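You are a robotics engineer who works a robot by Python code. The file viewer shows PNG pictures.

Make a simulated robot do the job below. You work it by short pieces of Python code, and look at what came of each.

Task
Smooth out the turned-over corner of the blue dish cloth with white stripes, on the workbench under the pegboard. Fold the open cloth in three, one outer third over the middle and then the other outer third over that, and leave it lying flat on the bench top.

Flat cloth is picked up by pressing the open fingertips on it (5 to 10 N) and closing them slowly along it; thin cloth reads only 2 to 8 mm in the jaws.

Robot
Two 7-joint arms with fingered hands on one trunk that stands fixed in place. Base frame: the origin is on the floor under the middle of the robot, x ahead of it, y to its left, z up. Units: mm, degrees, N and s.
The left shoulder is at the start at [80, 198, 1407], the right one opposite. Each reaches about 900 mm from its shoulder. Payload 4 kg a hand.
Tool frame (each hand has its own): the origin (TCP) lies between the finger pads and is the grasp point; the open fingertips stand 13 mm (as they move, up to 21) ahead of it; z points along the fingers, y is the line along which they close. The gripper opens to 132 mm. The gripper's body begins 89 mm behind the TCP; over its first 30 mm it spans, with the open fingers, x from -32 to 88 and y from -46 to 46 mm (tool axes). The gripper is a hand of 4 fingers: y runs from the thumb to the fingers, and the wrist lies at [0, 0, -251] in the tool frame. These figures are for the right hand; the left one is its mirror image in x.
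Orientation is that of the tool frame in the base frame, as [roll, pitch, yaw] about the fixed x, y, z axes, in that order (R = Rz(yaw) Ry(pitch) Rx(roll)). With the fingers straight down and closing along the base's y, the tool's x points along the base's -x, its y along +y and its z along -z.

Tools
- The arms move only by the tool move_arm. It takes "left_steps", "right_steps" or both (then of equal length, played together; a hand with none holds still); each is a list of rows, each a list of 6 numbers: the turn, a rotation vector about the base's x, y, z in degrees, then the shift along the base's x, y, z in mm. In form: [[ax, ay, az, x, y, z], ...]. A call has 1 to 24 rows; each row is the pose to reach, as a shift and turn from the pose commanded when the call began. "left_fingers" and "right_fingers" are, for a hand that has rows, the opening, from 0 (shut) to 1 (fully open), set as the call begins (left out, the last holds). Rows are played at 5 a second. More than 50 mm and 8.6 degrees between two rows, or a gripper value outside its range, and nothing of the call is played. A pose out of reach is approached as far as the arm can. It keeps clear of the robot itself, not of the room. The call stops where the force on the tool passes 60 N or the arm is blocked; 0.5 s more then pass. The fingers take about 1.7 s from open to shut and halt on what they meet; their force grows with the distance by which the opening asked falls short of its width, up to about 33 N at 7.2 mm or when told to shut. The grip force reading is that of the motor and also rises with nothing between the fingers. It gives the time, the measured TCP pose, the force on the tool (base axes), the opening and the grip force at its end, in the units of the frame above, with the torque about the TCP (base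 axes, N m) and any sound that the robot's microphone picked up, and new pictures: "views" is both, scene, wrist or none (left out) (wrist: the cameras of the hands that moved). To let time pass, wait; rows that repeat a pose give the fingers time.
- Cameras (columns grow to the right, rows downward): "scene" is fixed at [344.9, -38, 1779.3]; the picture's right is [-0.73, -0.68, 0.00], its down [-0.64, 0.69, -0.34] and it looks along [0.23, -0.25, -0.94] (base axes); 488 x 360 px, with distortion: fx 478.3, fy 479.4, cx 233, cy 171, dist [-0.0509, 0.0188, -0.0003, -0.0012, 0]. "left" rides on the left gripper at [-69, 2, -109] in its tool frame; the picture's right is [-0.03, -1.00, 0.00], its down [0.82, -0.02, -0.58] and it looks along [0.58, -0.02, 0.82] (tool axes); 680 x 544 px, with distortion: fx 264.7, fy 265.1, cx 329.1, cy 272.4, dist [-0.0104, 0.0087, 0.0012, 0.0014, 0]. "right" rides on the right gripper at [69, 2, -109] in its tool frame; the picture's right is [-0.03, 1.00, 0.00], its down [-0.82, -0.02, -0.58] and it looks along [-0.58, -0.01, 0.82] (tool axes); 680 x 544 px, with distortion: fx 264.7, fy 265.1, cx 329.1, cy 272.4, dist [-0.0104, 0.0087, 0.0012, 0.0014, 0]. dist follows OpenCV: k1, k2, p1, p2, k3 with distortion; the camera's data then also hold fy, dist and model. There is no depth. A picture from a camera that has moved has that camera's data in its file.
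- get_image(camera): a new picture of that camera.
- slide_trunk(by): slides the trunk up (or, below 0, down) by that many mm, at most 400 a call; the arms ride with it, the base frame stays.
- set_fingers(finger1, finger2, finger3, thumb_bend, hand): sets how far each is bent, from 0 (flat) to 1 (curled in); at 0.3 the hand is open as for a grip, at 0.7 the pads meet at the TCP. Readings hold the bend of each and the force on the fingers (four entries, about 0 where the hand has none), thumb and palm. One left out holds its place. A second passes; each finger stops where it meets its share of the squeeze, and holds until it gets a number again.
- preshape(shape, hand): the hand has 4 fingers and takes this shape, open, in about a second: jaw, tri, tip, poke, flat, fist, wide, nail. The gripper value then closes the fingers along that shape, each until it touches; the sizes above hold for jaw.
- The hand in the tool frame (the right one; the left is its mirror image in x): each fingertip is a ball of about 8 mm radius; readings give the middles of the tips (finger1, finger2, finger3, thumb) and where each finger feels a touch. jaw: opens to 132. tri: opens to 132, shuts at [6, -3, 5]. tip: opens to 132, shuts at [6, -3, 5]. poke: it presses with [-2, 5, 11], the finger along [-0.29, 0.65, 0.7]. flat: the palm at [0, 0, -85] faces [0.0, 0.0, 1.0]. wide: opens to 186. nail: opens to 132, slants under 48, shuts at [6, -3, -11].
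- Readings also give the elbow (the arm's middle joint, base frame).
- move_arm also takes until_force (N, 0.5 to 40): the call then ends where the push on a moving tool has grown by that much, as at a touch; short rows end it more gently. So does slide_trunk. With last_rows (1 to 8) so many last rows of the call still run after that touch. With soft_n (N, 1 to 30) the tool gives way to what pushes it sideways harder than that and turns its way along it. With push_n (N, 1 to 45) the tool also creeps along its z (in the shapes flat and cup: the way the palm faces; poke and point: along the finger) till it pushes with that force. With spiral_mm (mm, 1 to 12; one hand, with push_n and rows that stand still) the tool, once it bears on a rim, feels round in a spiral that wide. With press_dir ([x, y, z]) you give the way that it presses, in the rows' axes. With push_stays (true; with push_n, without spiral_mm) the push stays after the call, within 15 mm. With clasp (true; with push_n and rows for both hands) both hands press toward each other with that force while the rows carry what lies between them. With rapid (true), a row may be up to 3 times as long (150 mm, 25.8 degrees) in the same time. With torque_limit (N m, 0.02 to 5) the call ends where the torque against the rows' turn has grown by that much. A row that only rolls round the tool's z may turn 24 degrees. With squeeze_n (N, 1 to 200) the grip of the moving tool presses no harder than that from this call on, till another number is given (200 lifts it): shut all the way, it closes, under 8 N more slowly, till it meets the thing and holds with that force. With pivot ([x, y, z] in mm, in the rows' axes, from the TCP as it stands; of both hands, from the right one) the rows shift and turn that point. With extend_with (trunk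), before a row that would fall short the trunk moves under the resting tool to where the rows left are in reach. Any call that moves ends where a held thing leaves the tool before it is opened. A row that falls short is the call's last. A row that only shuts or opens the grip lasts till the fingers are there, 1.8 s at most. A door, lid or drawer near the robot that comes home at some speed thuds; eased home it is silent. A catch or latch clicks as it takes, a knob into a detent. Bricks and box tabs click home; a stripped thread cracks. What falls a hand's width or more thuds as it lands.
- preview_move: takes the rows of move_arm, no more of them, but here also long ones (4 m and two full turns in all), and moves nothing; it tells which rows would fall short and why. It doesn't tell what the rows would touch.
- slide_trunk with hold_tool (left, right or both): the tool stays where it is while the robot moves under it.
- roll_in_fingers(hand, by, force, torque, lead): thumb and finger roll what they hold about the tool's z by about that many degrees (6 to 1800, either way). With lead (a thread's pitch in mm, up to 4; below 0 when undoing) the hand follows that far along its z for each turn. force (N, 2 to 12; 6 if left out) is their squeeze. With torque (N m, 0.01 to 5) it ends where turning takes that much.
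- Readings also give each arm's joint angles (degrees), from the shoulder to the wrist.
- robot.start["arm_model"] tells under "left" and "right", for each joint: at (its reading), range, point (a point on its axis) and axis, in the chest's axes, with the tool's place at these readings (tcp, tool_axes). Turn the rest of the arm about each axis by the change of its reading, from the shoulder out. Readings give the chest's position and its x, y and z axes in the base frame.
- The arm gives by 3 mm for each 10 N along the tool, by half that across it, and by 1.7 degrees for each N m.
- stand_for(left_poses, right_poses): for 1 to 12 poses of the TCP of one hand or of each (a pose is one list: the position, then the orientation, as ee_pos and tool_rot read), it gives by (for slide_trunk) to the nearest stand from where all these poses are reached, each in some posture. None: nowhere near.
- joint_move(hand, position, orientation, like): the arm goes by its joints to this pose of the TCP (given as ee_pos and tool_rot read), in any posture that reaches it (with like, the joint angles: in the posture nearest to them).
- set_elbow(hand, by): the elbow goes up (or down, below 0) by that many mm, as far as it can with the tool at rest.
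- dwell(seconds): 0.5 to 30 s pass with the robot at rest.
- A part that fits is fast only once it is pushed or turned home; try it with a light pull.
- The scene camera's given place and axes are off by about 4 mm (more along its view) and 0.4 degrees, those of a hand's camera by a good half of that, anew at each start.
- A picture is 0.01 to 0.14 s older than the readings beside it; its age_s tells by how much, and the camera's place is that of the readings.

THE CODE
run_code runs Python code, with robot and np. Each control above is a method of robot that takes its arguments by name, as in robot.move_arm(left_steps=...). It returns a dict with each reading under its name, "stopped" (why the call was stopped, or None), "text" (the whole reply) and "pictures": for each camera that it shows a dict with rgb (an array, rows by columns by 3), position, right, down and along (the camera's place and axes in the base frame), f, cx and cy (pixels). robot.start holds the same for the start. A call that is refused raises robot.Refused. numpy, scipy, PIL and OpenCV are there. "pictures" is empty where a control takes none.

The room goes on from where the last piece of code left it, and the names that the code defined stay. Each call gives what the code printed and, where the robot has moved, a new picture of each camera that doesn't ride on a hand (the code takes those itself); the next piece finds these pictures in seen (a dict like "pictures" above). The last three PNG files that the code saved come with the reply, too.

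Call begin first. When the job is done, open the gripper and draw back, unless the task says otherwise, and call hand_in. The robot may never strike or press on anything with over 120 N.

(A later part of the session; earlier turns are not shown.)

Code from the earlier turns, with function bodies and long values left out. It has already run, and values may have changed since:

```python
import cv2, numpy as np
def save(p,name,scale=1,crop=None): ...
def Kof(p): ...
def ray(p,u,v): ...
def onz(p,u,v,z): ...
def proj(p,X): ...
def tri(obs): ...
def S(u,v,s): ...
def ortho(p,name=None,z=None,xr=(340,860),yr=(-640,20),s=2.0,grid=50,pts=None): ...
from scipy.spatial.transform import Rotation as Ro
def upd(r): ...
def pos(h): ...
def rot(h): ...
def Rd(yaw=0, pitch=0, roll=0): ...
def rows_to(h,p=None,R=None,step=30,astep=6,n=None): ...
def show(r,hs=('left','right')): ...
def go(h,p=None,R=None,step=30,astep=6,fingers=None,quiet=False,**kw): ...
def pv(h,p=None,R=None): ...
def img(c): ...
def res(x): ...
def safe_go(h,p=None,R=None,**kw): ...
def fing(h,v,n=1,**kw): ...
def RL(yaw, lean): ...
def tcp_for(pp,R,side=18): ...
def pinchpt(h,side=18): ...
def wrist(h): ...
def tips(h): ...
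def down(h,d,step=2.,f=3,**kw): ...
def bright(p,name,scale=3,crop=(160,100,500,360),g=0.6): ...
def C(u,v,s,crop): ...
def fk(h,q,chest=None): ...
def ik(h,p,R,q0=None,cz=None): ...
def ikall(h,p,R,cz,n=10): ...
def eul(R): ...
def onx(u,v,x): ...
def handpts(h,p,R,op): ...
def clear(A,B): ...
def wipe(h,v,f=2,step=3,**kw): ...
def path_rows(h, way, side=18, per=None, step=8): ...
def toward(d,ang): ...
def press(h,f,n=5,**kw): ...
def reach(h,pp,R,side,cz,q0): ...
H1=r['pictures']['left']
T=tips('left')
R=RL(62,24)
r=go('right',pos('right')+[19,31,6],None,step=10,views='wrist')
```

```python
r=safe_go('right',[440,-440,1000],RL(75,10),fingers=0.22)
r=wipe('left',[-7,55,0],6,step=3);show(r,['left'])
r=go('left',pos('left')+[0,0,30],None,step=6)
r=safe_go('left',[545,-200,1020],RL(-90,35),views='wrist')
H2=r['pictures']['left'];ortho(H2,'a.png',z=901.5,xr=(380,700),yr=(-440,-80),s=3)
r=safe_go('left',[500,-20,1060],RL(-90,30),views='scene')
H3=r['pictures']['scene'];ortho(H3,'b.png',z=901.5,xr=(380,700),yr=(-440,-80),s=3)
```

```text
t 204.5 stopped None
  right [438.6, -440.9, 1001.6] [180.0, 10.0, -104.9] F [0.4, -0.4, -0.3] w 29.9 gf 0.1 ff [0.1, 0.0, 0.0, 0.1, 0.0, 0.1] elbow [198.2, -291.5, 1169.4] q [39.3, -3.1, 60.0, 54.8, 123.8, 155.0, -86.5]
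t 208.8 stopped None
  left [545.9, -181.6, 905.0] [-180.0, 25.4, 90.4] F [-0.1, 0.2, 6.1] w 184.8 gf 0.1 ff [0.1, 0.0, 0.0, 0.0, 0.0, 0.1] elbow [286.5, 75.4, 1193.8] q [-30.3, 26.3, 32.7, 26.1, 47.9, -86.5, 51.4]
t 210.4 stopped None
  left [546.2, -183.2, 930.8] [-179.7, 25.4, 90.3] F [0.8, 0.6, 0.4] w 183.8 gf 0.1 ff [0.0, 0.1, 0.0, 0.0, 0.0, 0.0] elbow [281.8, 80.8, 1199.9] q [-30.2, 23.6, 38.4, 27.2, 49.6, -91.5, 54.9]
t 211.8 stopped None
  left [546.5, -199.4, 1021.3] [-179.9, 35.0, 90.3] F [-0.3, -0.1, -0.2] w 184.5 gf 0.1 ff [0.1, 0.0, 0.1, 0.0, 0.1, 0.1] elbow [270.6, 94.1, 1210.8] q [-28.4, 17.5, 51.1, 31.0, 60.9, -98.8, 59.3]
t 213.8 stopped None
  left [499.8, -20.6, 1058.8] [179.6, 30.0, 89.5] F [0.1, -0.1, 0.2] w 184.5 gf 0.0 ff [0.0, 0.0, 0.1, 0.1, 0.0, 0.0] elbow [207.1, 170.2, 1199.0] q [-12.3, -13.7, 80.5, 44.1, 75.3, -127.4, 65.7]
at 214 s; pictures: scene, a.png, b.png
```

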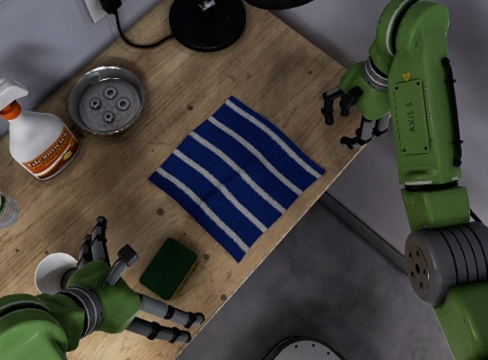

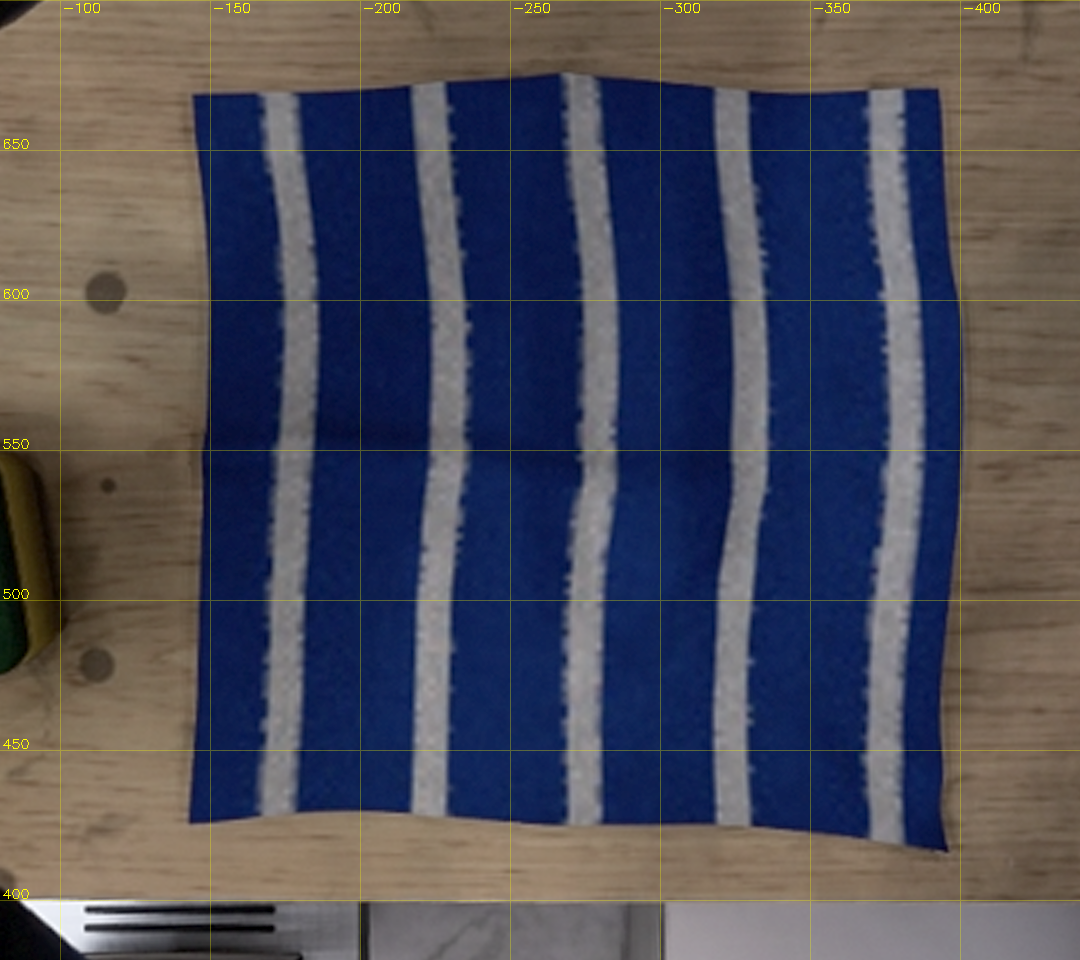

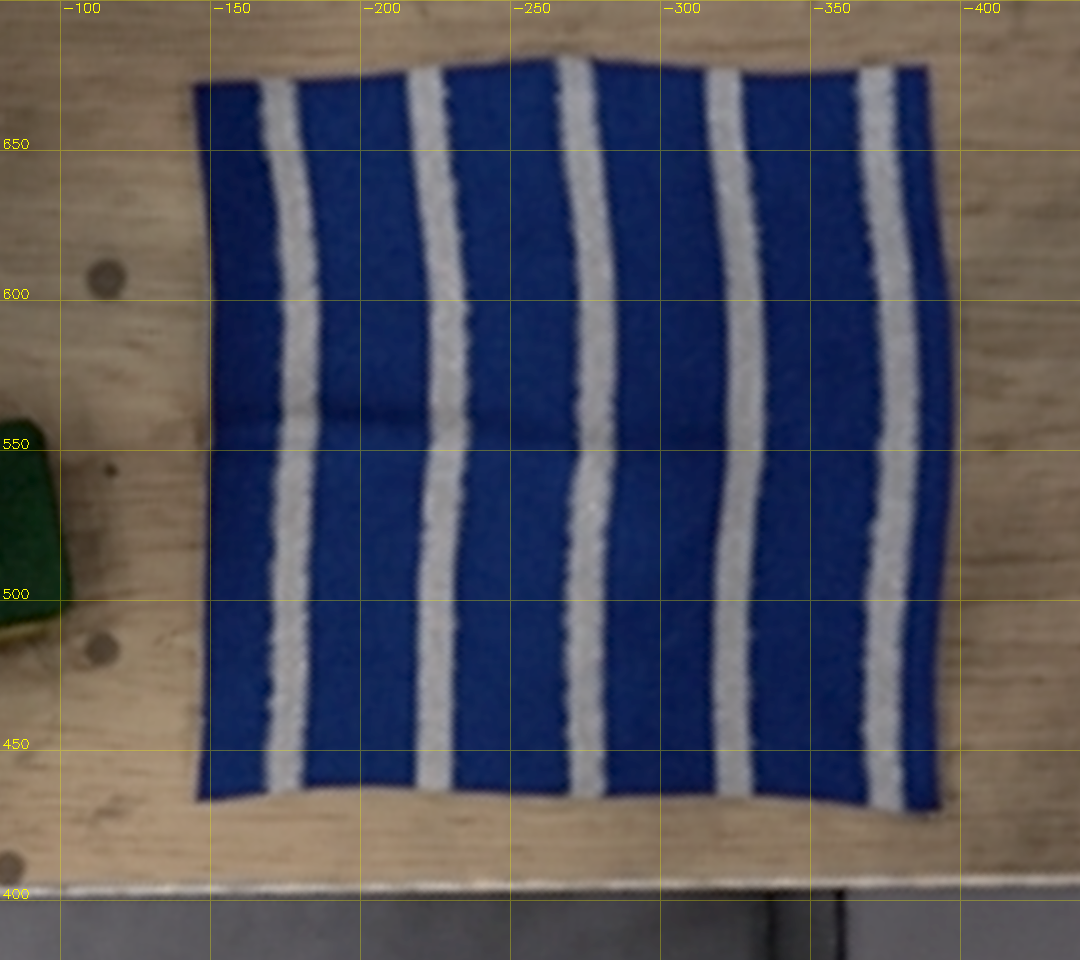

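```python
nrm=Ro.from_rotvec([0.09,0.38,0]).apply([0,0,1]);e1=np.cross(nrm,[0,1,0]);e1/=np.linalg.norm(e1);e2=np.cross(nrm,e1)
RIM=np.array([[620.4,-445.9,1232.6]+69*(np.cos(a)*e1+np.sin(a)*e2) for a in np.linspace(0,6.283,72)])
def lampclear(p,R): return round(float(np.linalg.norm(RIM-(np.array(p)+R.apply([0,0,-251])),axis=1).min()-57))
RLf=RL(-90,0);RRt=RL(90,0)
for x,z in [(450,915),(480,945),(510,950),(535,935),(545,920),(545,945)]: print(x,z,lampclear([x,-360,z],RRt))
r=upd(robot.preshape(shape='jaw',hand='left'))
r=safe_go('left',[460,-150,1000],RL(-90,5),fingers=0.22)
r=safe_go('left',[454.5,-178,940],RLf,views='wrist')
ortho(r['pictures']['left'],'a.png',z=901.5,xr=(390,520),yr=(-260,-110),s=6,grid=20,pts=tips('left'))
r=safe_go('right',[450.5,-360,940],RRt,views='wrist')
ortho(r['pictures']['right'],'b.png',z=901.5,xr=(390,520),yr=(-430,-280),s=6,grid=20,pts=tips('right'))
print(clear(handpts('left',pos('left'),rot('left'),0.22),handpts('right',pos('right'),rot('right'),0.22)))
```

```text
450 915 100
480 945 61
510 950 36
535 935 31
545 920 38
545 945 18
t 216.8 stopped None
  left [459.9, -150.3, 997.7] [-180.0, 4.9, 90.0] F [0.6, 0.5, -0.5] w 27.1 gf 0.0 ff [0.0, 0.1, 0.0, 0.1, 0.1, 0.0] elbow [225.9, 71.0, 1218.5] q [-40.6, 6.9, 66.7, 28.9, 46.5, -123.1, 84.0]
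t 218.0 stopped None
  left [452.6, -176.6, 944.7] [-179.8, 0.2, 90.0] F [0.3, 0.2, 0.8] w 29.9 gf 0.1 ff [0.0, 0.1, 0.1, 0.0, 0.0, 0.0] elbow [231.3, 45.6, 1211.1] q [-45.0, 16.5, 53.2, 24.7, 38.7, -115.6, 83.4]
t 219.3 stopped None
  right [451.7, -357.7, 938.7] [-179.9, -0.4, -90.0] F [-0.9, 0.2, -0.8] w 29.9 gf 0.0 ff [0.0, 0.0, 0.0, 0.0, 0.1, 0.1] elbow [172.8, -237.0, 1130.3] q [23.2, -13.0, 54.1, 67.1, 127.1, 138.1, -75.9]
38.87463247231726
at 219 s; pictures: scene, a.png, b.png
```

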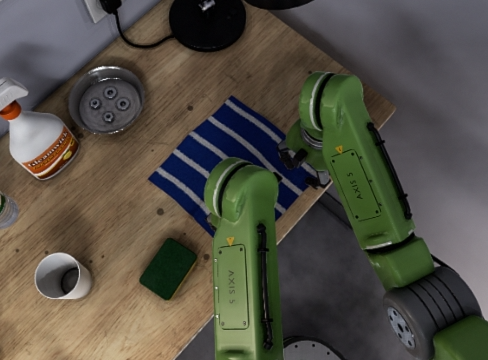

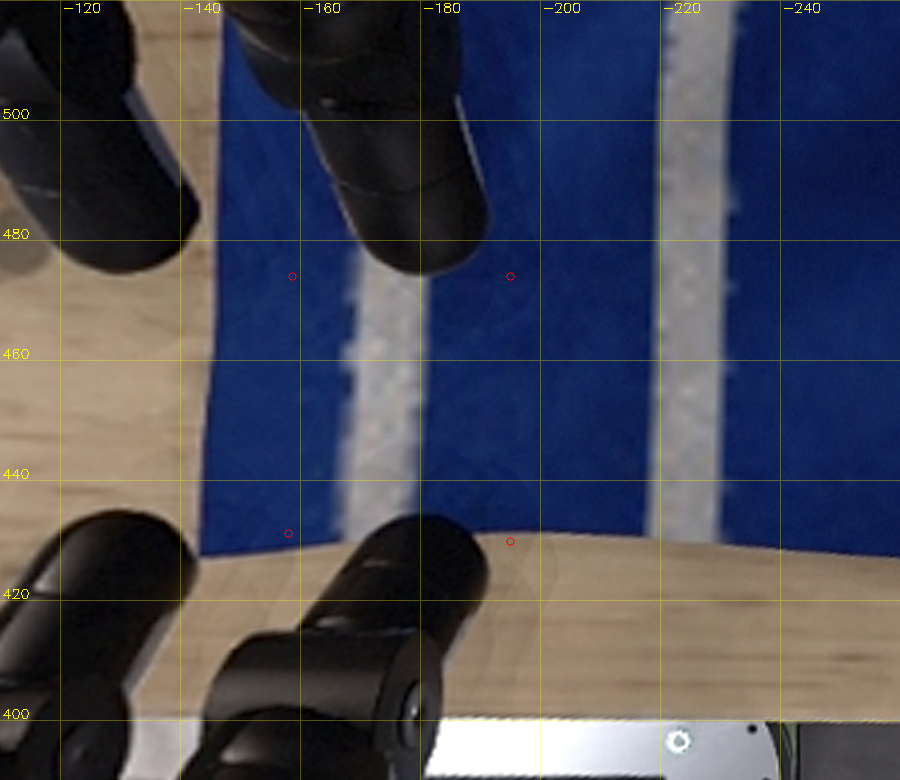

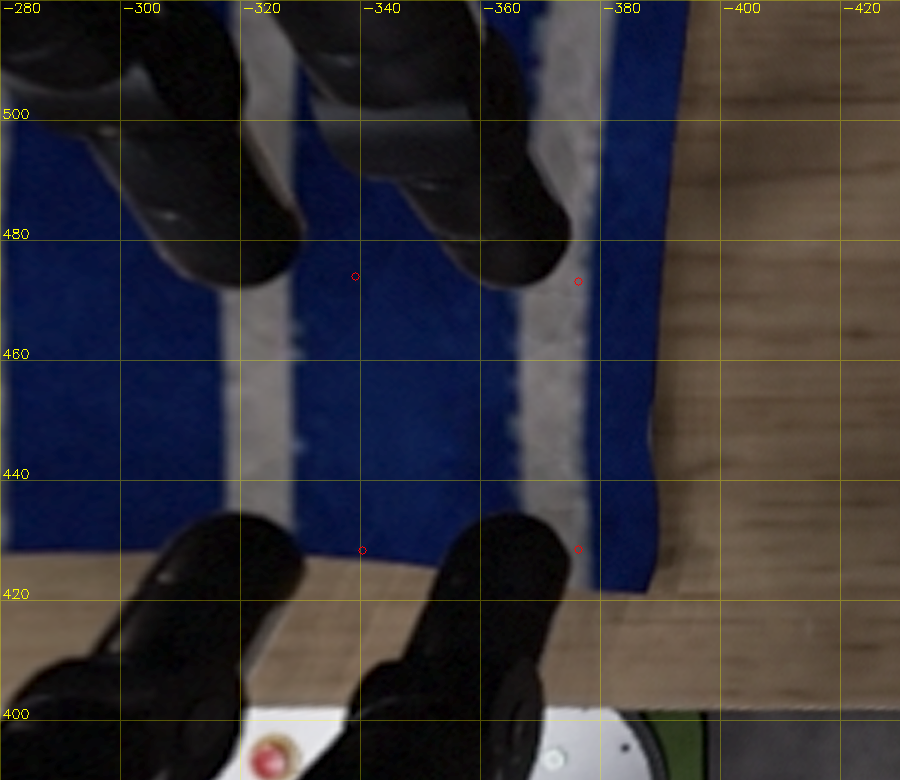

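```python
def go2(pl,Rl,pr,Rr,step=8,**kw):
    n=max(len(rows_to('left',pl,Rl,step)),len(rows_to('right',pr,Rr,step)));n=min(n,24)
    r=upd(robot.move_arm(left_steps=rows_to('left',pl,Rl,n=n),right_steps=rows_to('right',pr,Rr,n=n),**kw));return r
def press2(f,n=5,vl=(0,0,0),vr=None,m=None,**kw):
    vr=vl if vr is None else vr;m=m or n
    return upd(robot.move_arm(left_steps=[[0,0,0,*(np.array(vl)*min(1,(i+1)/m))] for i in range(n)],right_steps=[[0,0,0,*(np.array(vr)*min(1,(i+1)/m))] for i in range(n)],push_n=f,press_dir=[0,0,-1],**kw))
r=go2([458,-177,921],RLf,[453.5,-356,921],RRt);show(r)
r=go2([458,-177,918],RLf,[453.5,-356,918],RRt);show(r)
r=press2(7,8,views='wrist');show(r);print(tips('left').round(1),tips('right').round(1))
bright(r['pictures']['left'],'a.png',3,crop=(160,100,520,380),g=0.6)
bright(r['pictures']['right'],'b.png',3,crop=(160,100,520,380),g=0.6)
```

```text
t 220.8 stopped None
  left [458.7, -178.4, 919.6] [-179.7, 0.1, 90.0] F [-0.5, -0.3, -0.1] w 29.9 gf 0.1 ff [0.0, 0.0, 0.0, 0.0, 0.0, 0.0] elbow [240.9, 41.5, 1206.7] q [-44.6, 19.9, 46.8, 23.8, 35.9, -110.2, 80.2]
  right [453.5, -358.0, 921.0] [-179.8, 0.2, -90.2] F [0.6, -0.5, 0.8] w 29.9 gf 0.3 ff [0.0, 0.0, 0.0, 0.0, 0.1, 0.0] elbow [174.7, -239.2, 1123.9] q [23.3, -11.5, 50.4, 67.2, 130.3, 134.4, -73.1]
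t 221.4 stopped None
  left [457.4, -176.1, 916.6] [179.6, 0.1, 90.0] F [-0.2, 0.5, 0.4] w 29.9 gf 0.0 ff [0.0, 0.0, 0.1, 0.1, 0.1, 0.0] elbow [238.6, 41.2, 1202.2] q [-44.8, 18.6, 47.3, 24.6, 35.2, -109.7, 80.2]
  right [451.8, -356.4, 919.4] [179.8, 0.2, -89.9] F [0.1, 0.6, -0.6] w 29.9 gf 0.1 ff [0.1, 0.0, 0.0, 0.1, 0.0, 0.0] elbow [174.7, -239.2, 1123.9] q [23.1, -11.5, 50.1, 67.0, 130.3, 134.2, -73.1]
t 223.2 stopped None
  left [458.4, -175.6, 914.7] [179.6, 0.2, 90.0] F [-0.6, 0.2, 7.0] w 28.1 gf 0.0 ff [0.1, 0.0, 0.1, 0.0, 0.1, 0.1] elbow [237.1, 39.1, 1201.4] q [-44.8, 19.6, 46.3, 24.2, 34.8, -108.9, 79.7]
  right [453.1, -357.5, 914.5] [179.9, 0.1, -89.9] F [-1.4, 0.2, 6.9] w 27.5 gf 0.1 ff [0.1, 0.1, 0.0, 0.0, 0.1, 0.0] elbow [172.6, -237.1, 1123.9] q [23.1, -10.6, 49.0, 66.6, 131.0, 133.1, -72.3]
[[ 479.7 -194.   910.6]
 [ 479.7 -157.8  910.1]
 [ 436.9 -157.1  910.1]
 [ 436.4 -193.9  910.2]] [[ 429.8 -376.2  909.7]
 [ 429.6 -340.2  909.4]
 [ 475.3 -339.   909.4]
 [ 475.7 -375.6  908. ]]
at 223 s; pictures: scene, a.png, b.png
```

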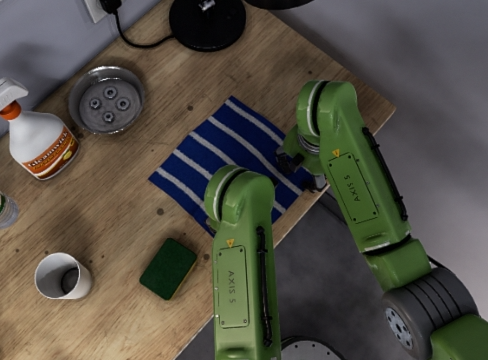

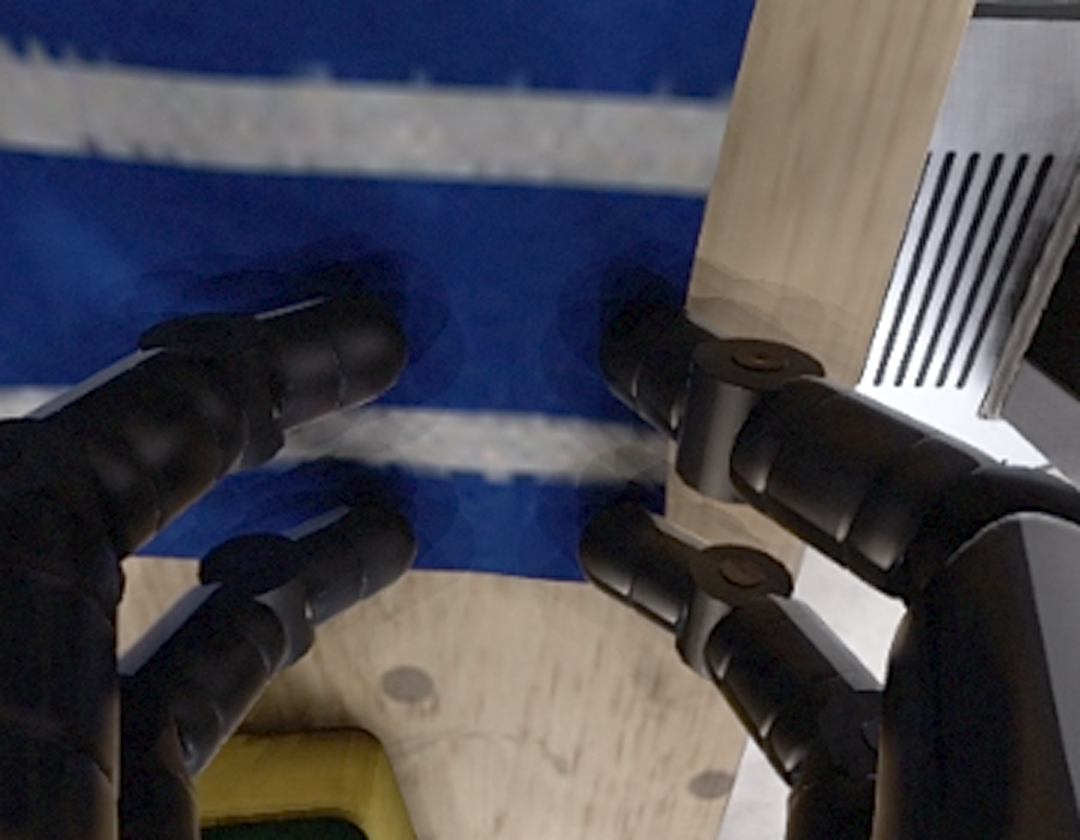

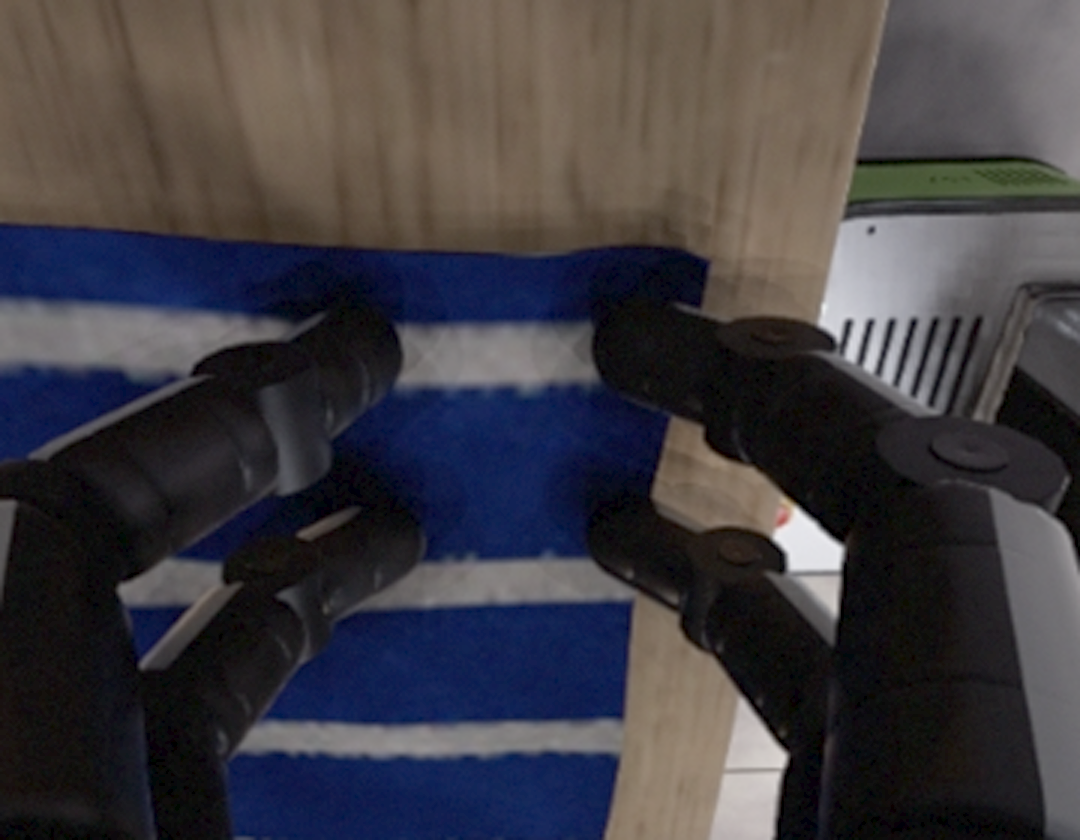

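```python
r=press2(6,10,left_fingers=0,right_fingers=0,squeeze_n=6,views='wrist');show(r);print(r['left_fingertips'],r['right_fingertips'])
bright(r['pictures']['left'],'a.png',2,crop=(100,0,580,400),g=0.6)
bright(r['pictures']['right'],'b.png',2,crop=(100,100,580,430),g=0.6)
```

```text
t 225.5 stopped None
  left [459.1, -177.7, 915.9] [179.5, 0.2, 90.0] F [-0.1, -0.5, 6.6] w 0.0 gf 6.0 ff [0.0, 0.0, 0.0, 0.0, 0.0, 0.0] elbow [239.1, 42.3, 1203.3] q [-44.8, 19.1, 46.8, 24.4, 34.8, -109.1, 79.9]
  right [453.7, -356.9, 917.0] [-180.0, 0.1, -89.6] F [0.1, 0.5, 6.2] w 0.1 gf 6.1 ff [0.1, 0.0, 0.0, 0.1, 0.0, 0.0] elbow [173.4, -237.7, 1124.6] q [23.1, -10.9, 49.3, 67.0, 130.9, 133.2, -72.4]
[[-17.0, 10.3, 6.3], [18.3, 7.4, 5.9], [18.1, -9.6, 6.1], [-17.7, -5.3, 6.3]] [[17.6, 10.2, 6.0], [-18.0, 8.3, 6.7], [-19.0, -7.4, 7.1], [18.1, -6.1, 5.7]]
at 226 s; pictures: scene, a.png, b.png
```

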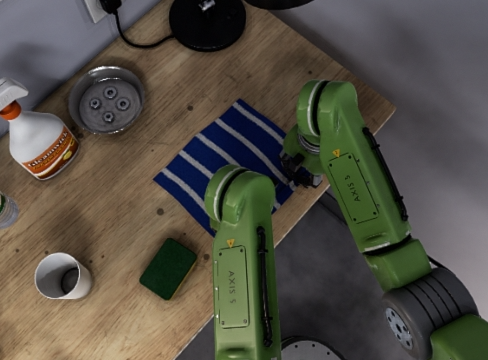

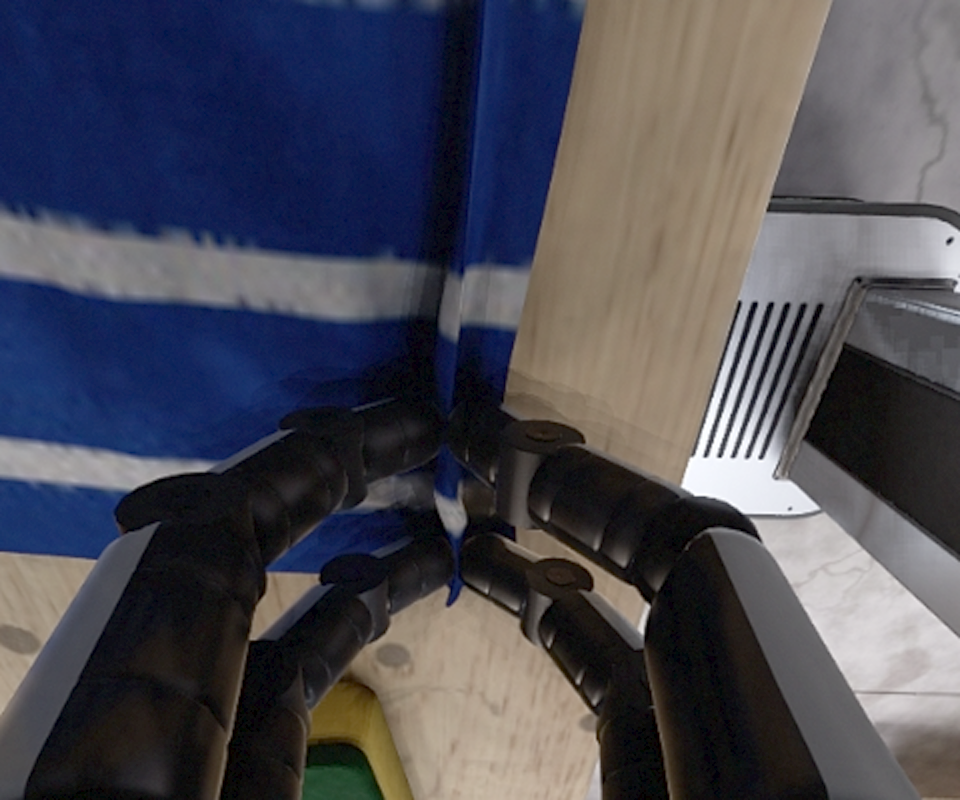

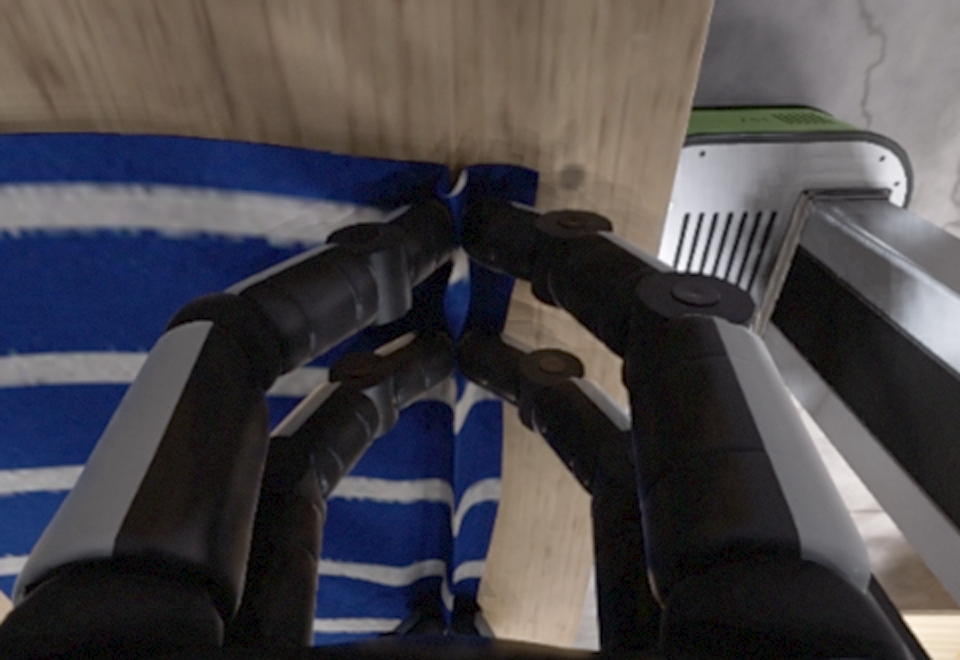

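```python
def arc2(wl,wr,Rl=None,Rr=None,step=5,**kw):
    # wl, wr: lists of TCP positions; Rl, Rr: lists of orientations
    out={}
    pl=[pos('left')]+[np.array(w,float) for w in wl]
    per=[int(max(1,np.ceil(np.linalg.norm(b-a)/step))) for a,b in zip(pl[:-1],pl[1:])]
    for h,w,Rs in(('left',wl,Rl),('right',wr,Rr)):
        p0=pos(h);R0=rot(h);a=(p0,R0);rows=[]
        for k,q in enumerate(w):
            q=np.array(q,float);R=Rs[k] if Rs else R0;rv=(R*a[1].inv()).as_rotvec()
            for i in range(per[k]):
                t=(i+1)/per[k];Ri=Ro.from_rotvec(rv*t)*a[1]
                rows.append([float(v) for v in np.r_[(Ri*R0.inv()).as_rotvec(degrees=True),a[0]+(q-a[0])*t-p0]])
            a=(q,R)
        out[h+'_steps']=rows
    t=robot.preview_move(**out)['text']
    if 'every row is in reach' not in t: print('NOT MOVED',t);return None
    return upd(robot.move_arm(**out,**kw))
x0L,x0R=415,411;yL,yR=-177,-357.5
way=[(46,922),(52,935),(64,947),(80,952)]
r=arc2([[x0L+a,yL,z] for a,z in way],[[x0R+a,yR,z] for a,z in way],[RLf]*4,[RRt]*4,views='both');show(r)
bright(r['pictures']['left'],'a.png',2,crop=(100,0,580,430),g=0.6)
bright(r['pictures']['right'],'b.png',2,crop=(100,50,580,430),g=0.6)
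```

```text
t 231.7 stopped None
  left [493.0, -175.9, 948.8] [-179.9, -0.5, 89.9] F [-0.8, -1.6, 0.6] w 0.0 gf 5.9 ff [0.1, 0.0, 0.0, 0.1, 0.0, 0.0] elbow [264.8, 30.5, 1229.8] q [-42.3, 28.3, 43.6, 19.5, 36.3, -111.9, 78.7]
  right [489.2, -358.0, 947.6] [179.9, 0.3, -90.3] F [-0.7, 1.7, 0.0] w 0.1 gf 5.7 ff [0.1, 0.0, 0.0, 0.1, 0.0, 0.0] elbow [207.6, -245.4, 1142.0] q [21.3, -3.9, 51.2, 60.7, 127.5, 138.2, -73.6]
at 232 s; pictures: scene, a.png, b.png
```

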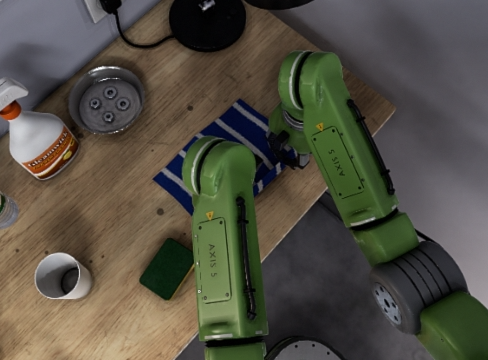

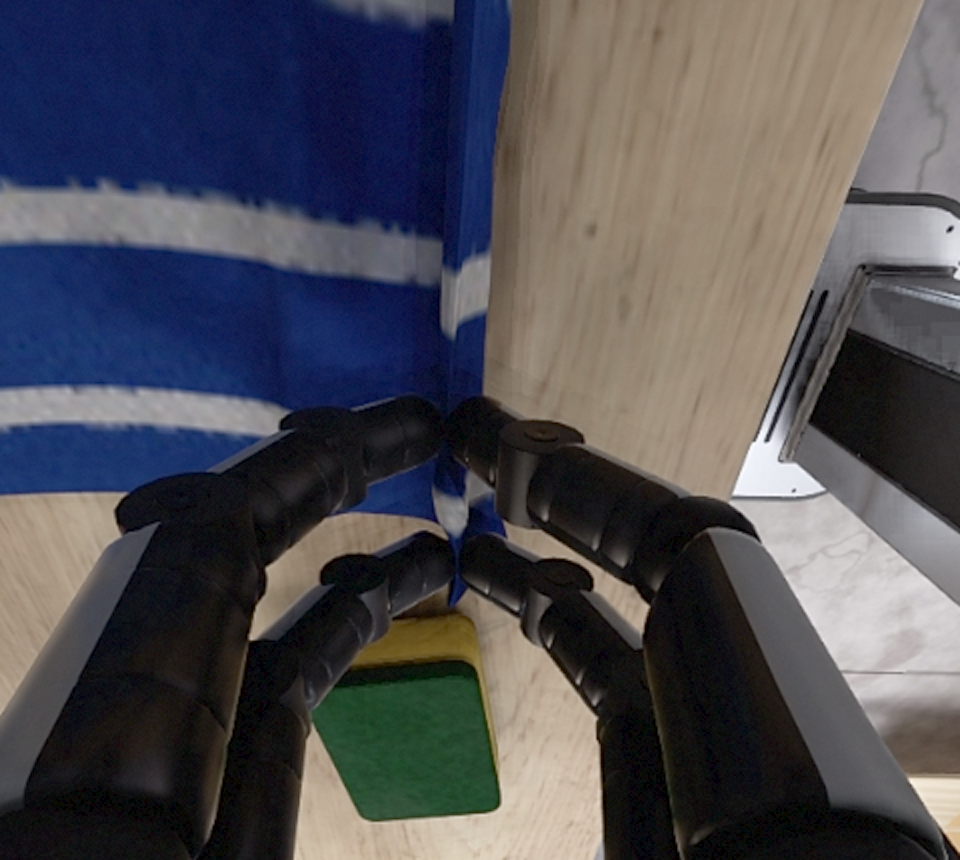

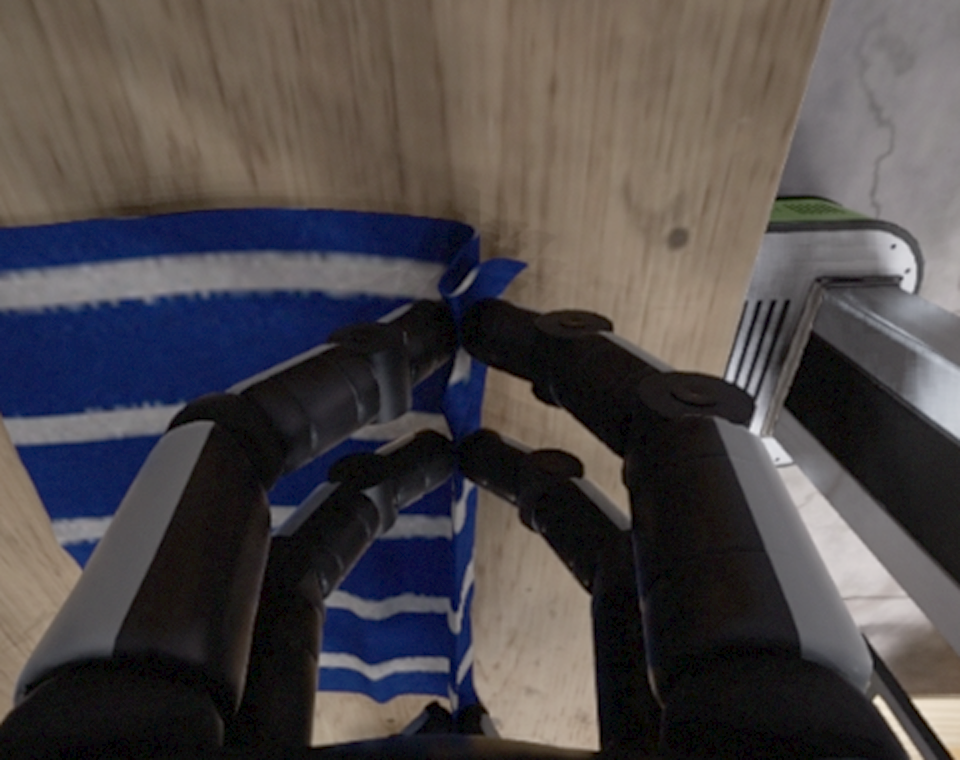

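```python
yL,yR=-177.5,-357
way=[(98,948),(110,937),(117,924)]
r=arc2([[x0L+a,yL,z] for a,z in way],[[x0R+a,yR,z] for a,z in way],[RLf]*3,[RRt]*3,step=4,views='both');show(r)
print(lampclear(pos('right'),rot('right')))
I1=r['pictures']
bright(I1['left'],'a.png',2,crop=(60,0,580,430),g=0.6)
bright(I1['right'],'b.png',2,crop=(60,50,580,430),g=0.6)
ortho(I1['right'],'c.png',z=902,xr=(440,700),yr=(-440,-240),s=4,grid=20)
```

```text
t 238.8 stopped None
  left [533.7, -178.3, 924.0] [180.0, 0.4, 90.0] F [0.4, 0.3, -0.1] w 0.0 gf 5.8 ff [0.0, 0.0, 0.0, 0.0, 0.0, 0.0] elbow [300.5, 15.4, 1244.9] q [-39.6, 43.1, 24.9, 16.2, 31.5, -100.9, 70.8]
  right [530.0, -356.1, 924.7] [-179.9, -0.1, -89.8] F [-0.5, -0.1, 0.0] w 0.1 gf 5.8 ff [0.0, 0.0, 0.0, 0.1, 0.0, 0.1] elbow [233.5, -252.5, 1145.8] q [19.3, 6.3, 41.2, 55.7, 133.4, 129.2, -66.1]
43
at 239 s; pictures: scene, a.png, b.png, c.png
```

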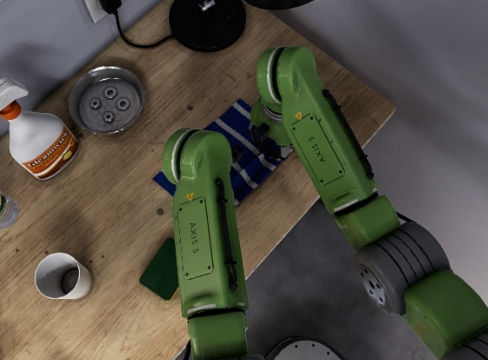

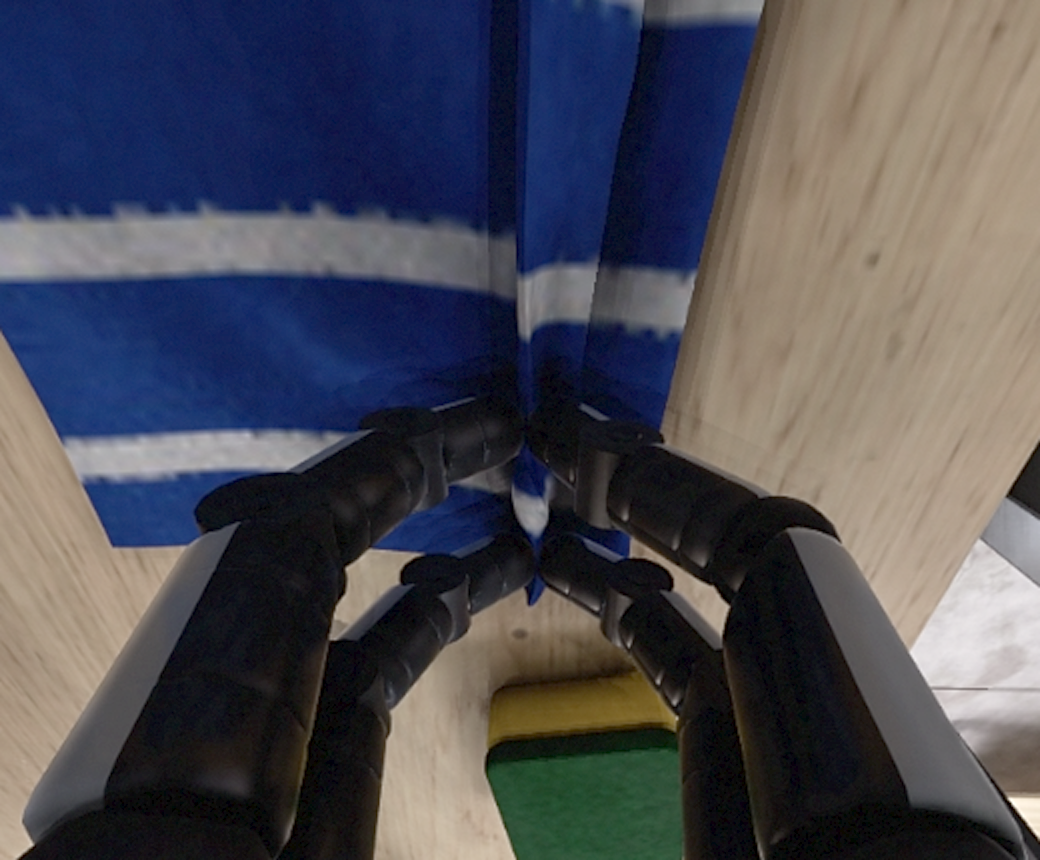

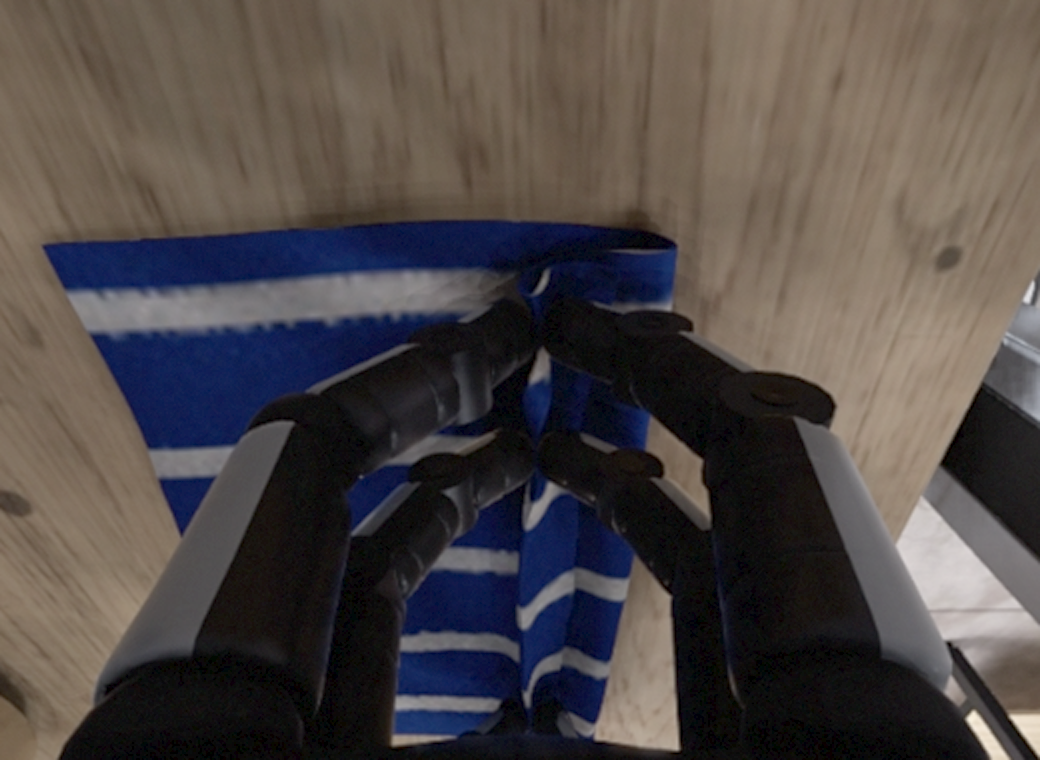

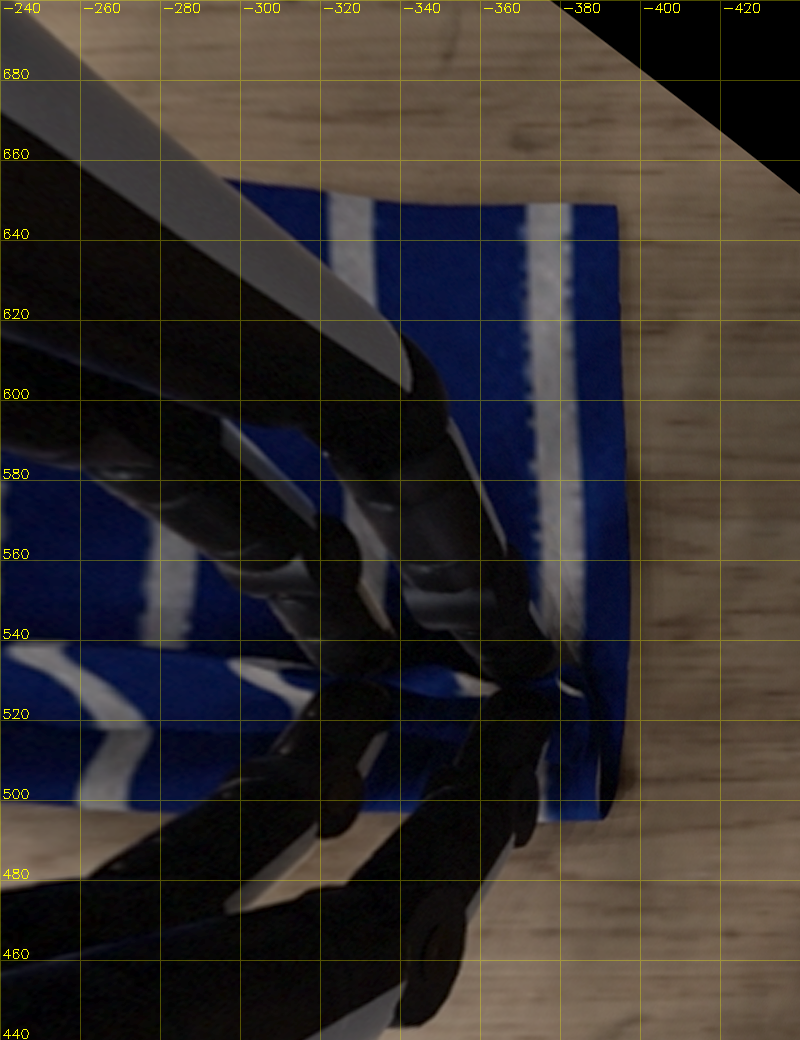

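```python
ortho(I1['left'],'a.png',z=902,xr=(440,700),yr=(-300,-100),s=4,grid=20)
ortho(I1['scene'],'b.png',z=901.5,xr=(440,700),yr=(-440,-100),s=3,grid=20)
print('R apex',onz(I1['right'],*C(676,245,2,(60,50)),906),'R far',onz(I1['right'],*C(43,244,2,(60,50)),901.5))
print('L apex',onz(I1['left'],*C(698,280,2,(60,0)),906),onz(I1['left'],*C(763,5,2,(60,0)),906),'L far',onz(I1['left'],*C(113,546,2,(60,0)),901.5))
```

```text
R apex [ 496.33607275 -391.71562169  906.        ] R far [ 648.68469571 -394.05395742  901.5       ]
L apex [ 500.1159209  -228.41353356  906.        ] [ 497.6273142  -271.30792728  906.        ] L far [ 663.7095954  -149.84150778  901.5       ]
at 239 s; pictures: a.png, b.png
```

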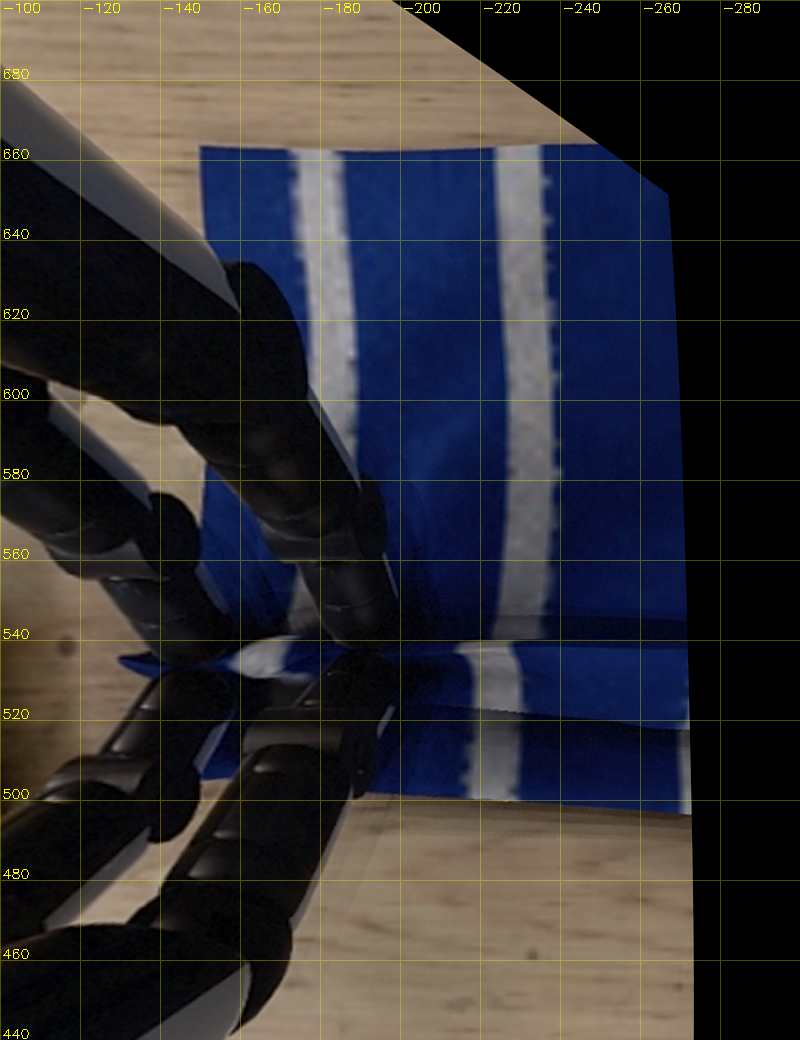

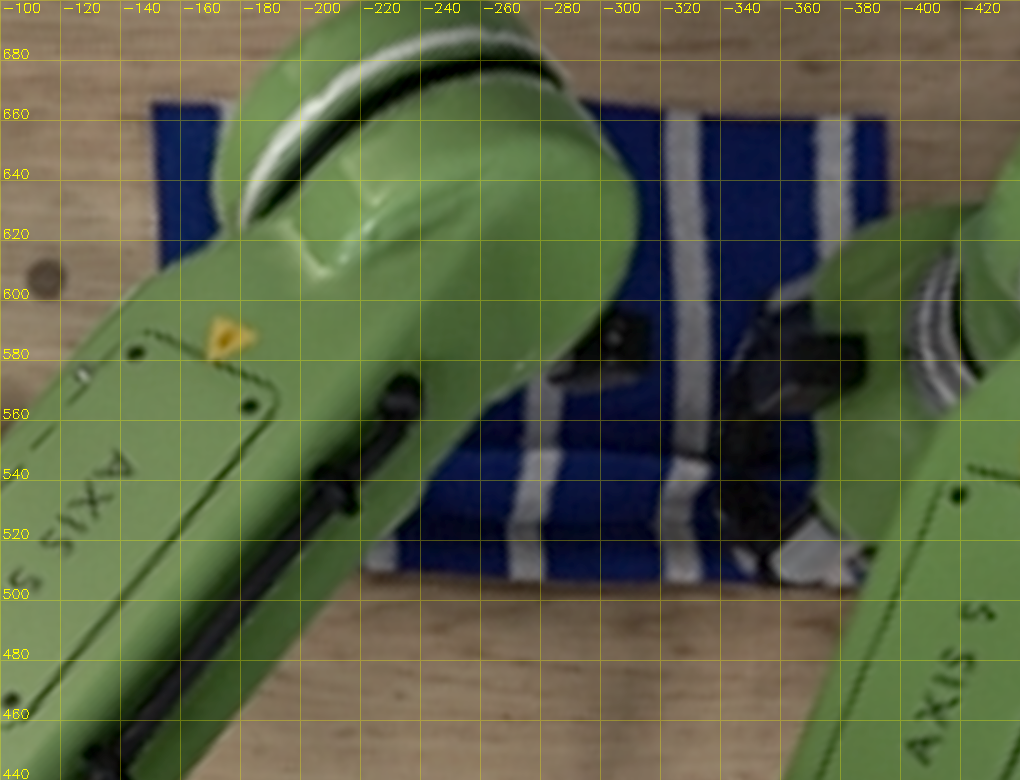

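```python
r=go2([524.5,-177.5,925],RLf,[519,-357,925],RRt,step=3,views='wrist');show(r)
I2=r['pictures']
bright(I2['right'],'a.png',2,crop=(60,50,580,430),g=0.6)
r=upd(robot.move_arm(left_steps=[[0]*6]*5,right_steps=[[0]*6]*5,left_fingers=0.3,right_fingers=0.3,views='wrist'));show(r)
I3=r['pictures']
bright(I3['right'],'b.png',2,crop=(60,50,580,430),g=0.6)
bright(I3['left'],'c.png',2,crop=(60,0,580,430),g=0.6)
```

```text
t 240.9 stopped None
  left [522.9, -177.8, 926.9] [-180.0, -0.3, 90.1] F [0.7, -0.8, -0.1] w 0.0 gf 6.1 ff [0.0, 0.1, 0.0, 0.1, 0.0, 0.1] elbow [291.7, 14.8, 1240.4] q [-40.3, 39.9, 28.8, 16.5, 31.9, -103.0, 72.5]
  right [518.3, -357.6, 925.2] [179.9, -0.2, -90.1] F [0.8, 0.4, -0.3] w 0.1 gf 6.7 ff [0.0, 0.0, 0.0, 0.0, 0.0, 0.0] elbow [230.5, -251.4, 1139.6] q [19.8, 3.8, 42.9, 57.2, 132.4, 130.6, -67.2]
t 243.7 stopped None
  left [523.3, -177.1, 924.6] [-179.9, -0.3, 90.0] F [1.3, 0.1, -0.2] w 39.5 gf 0.1 ff [0.1, 0.0, 0.0, 0.1, 0.0, 0.0] elbow [288.5, 15.9, 1239.1] q [-40.3, 40.0, 28.7, 16.5, 31.9, -103.0, 72.5]
  right [518.2, -357.7, 925.1] [179.9, -0.2, -90.1] F [0.0, 0.2, -0.4] w 39.1 gf 0.0 ff [0.0, 0.1, 0.1, 0.0, 0.0, 0.0] elbow [230.5, -251.4, 1139.6] q [19.8, 3.8, 42.9, 57.2, 132.4, 130.6, -67.2]
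at 244 s; pictures: scene, a.png, b.png, c.png
```

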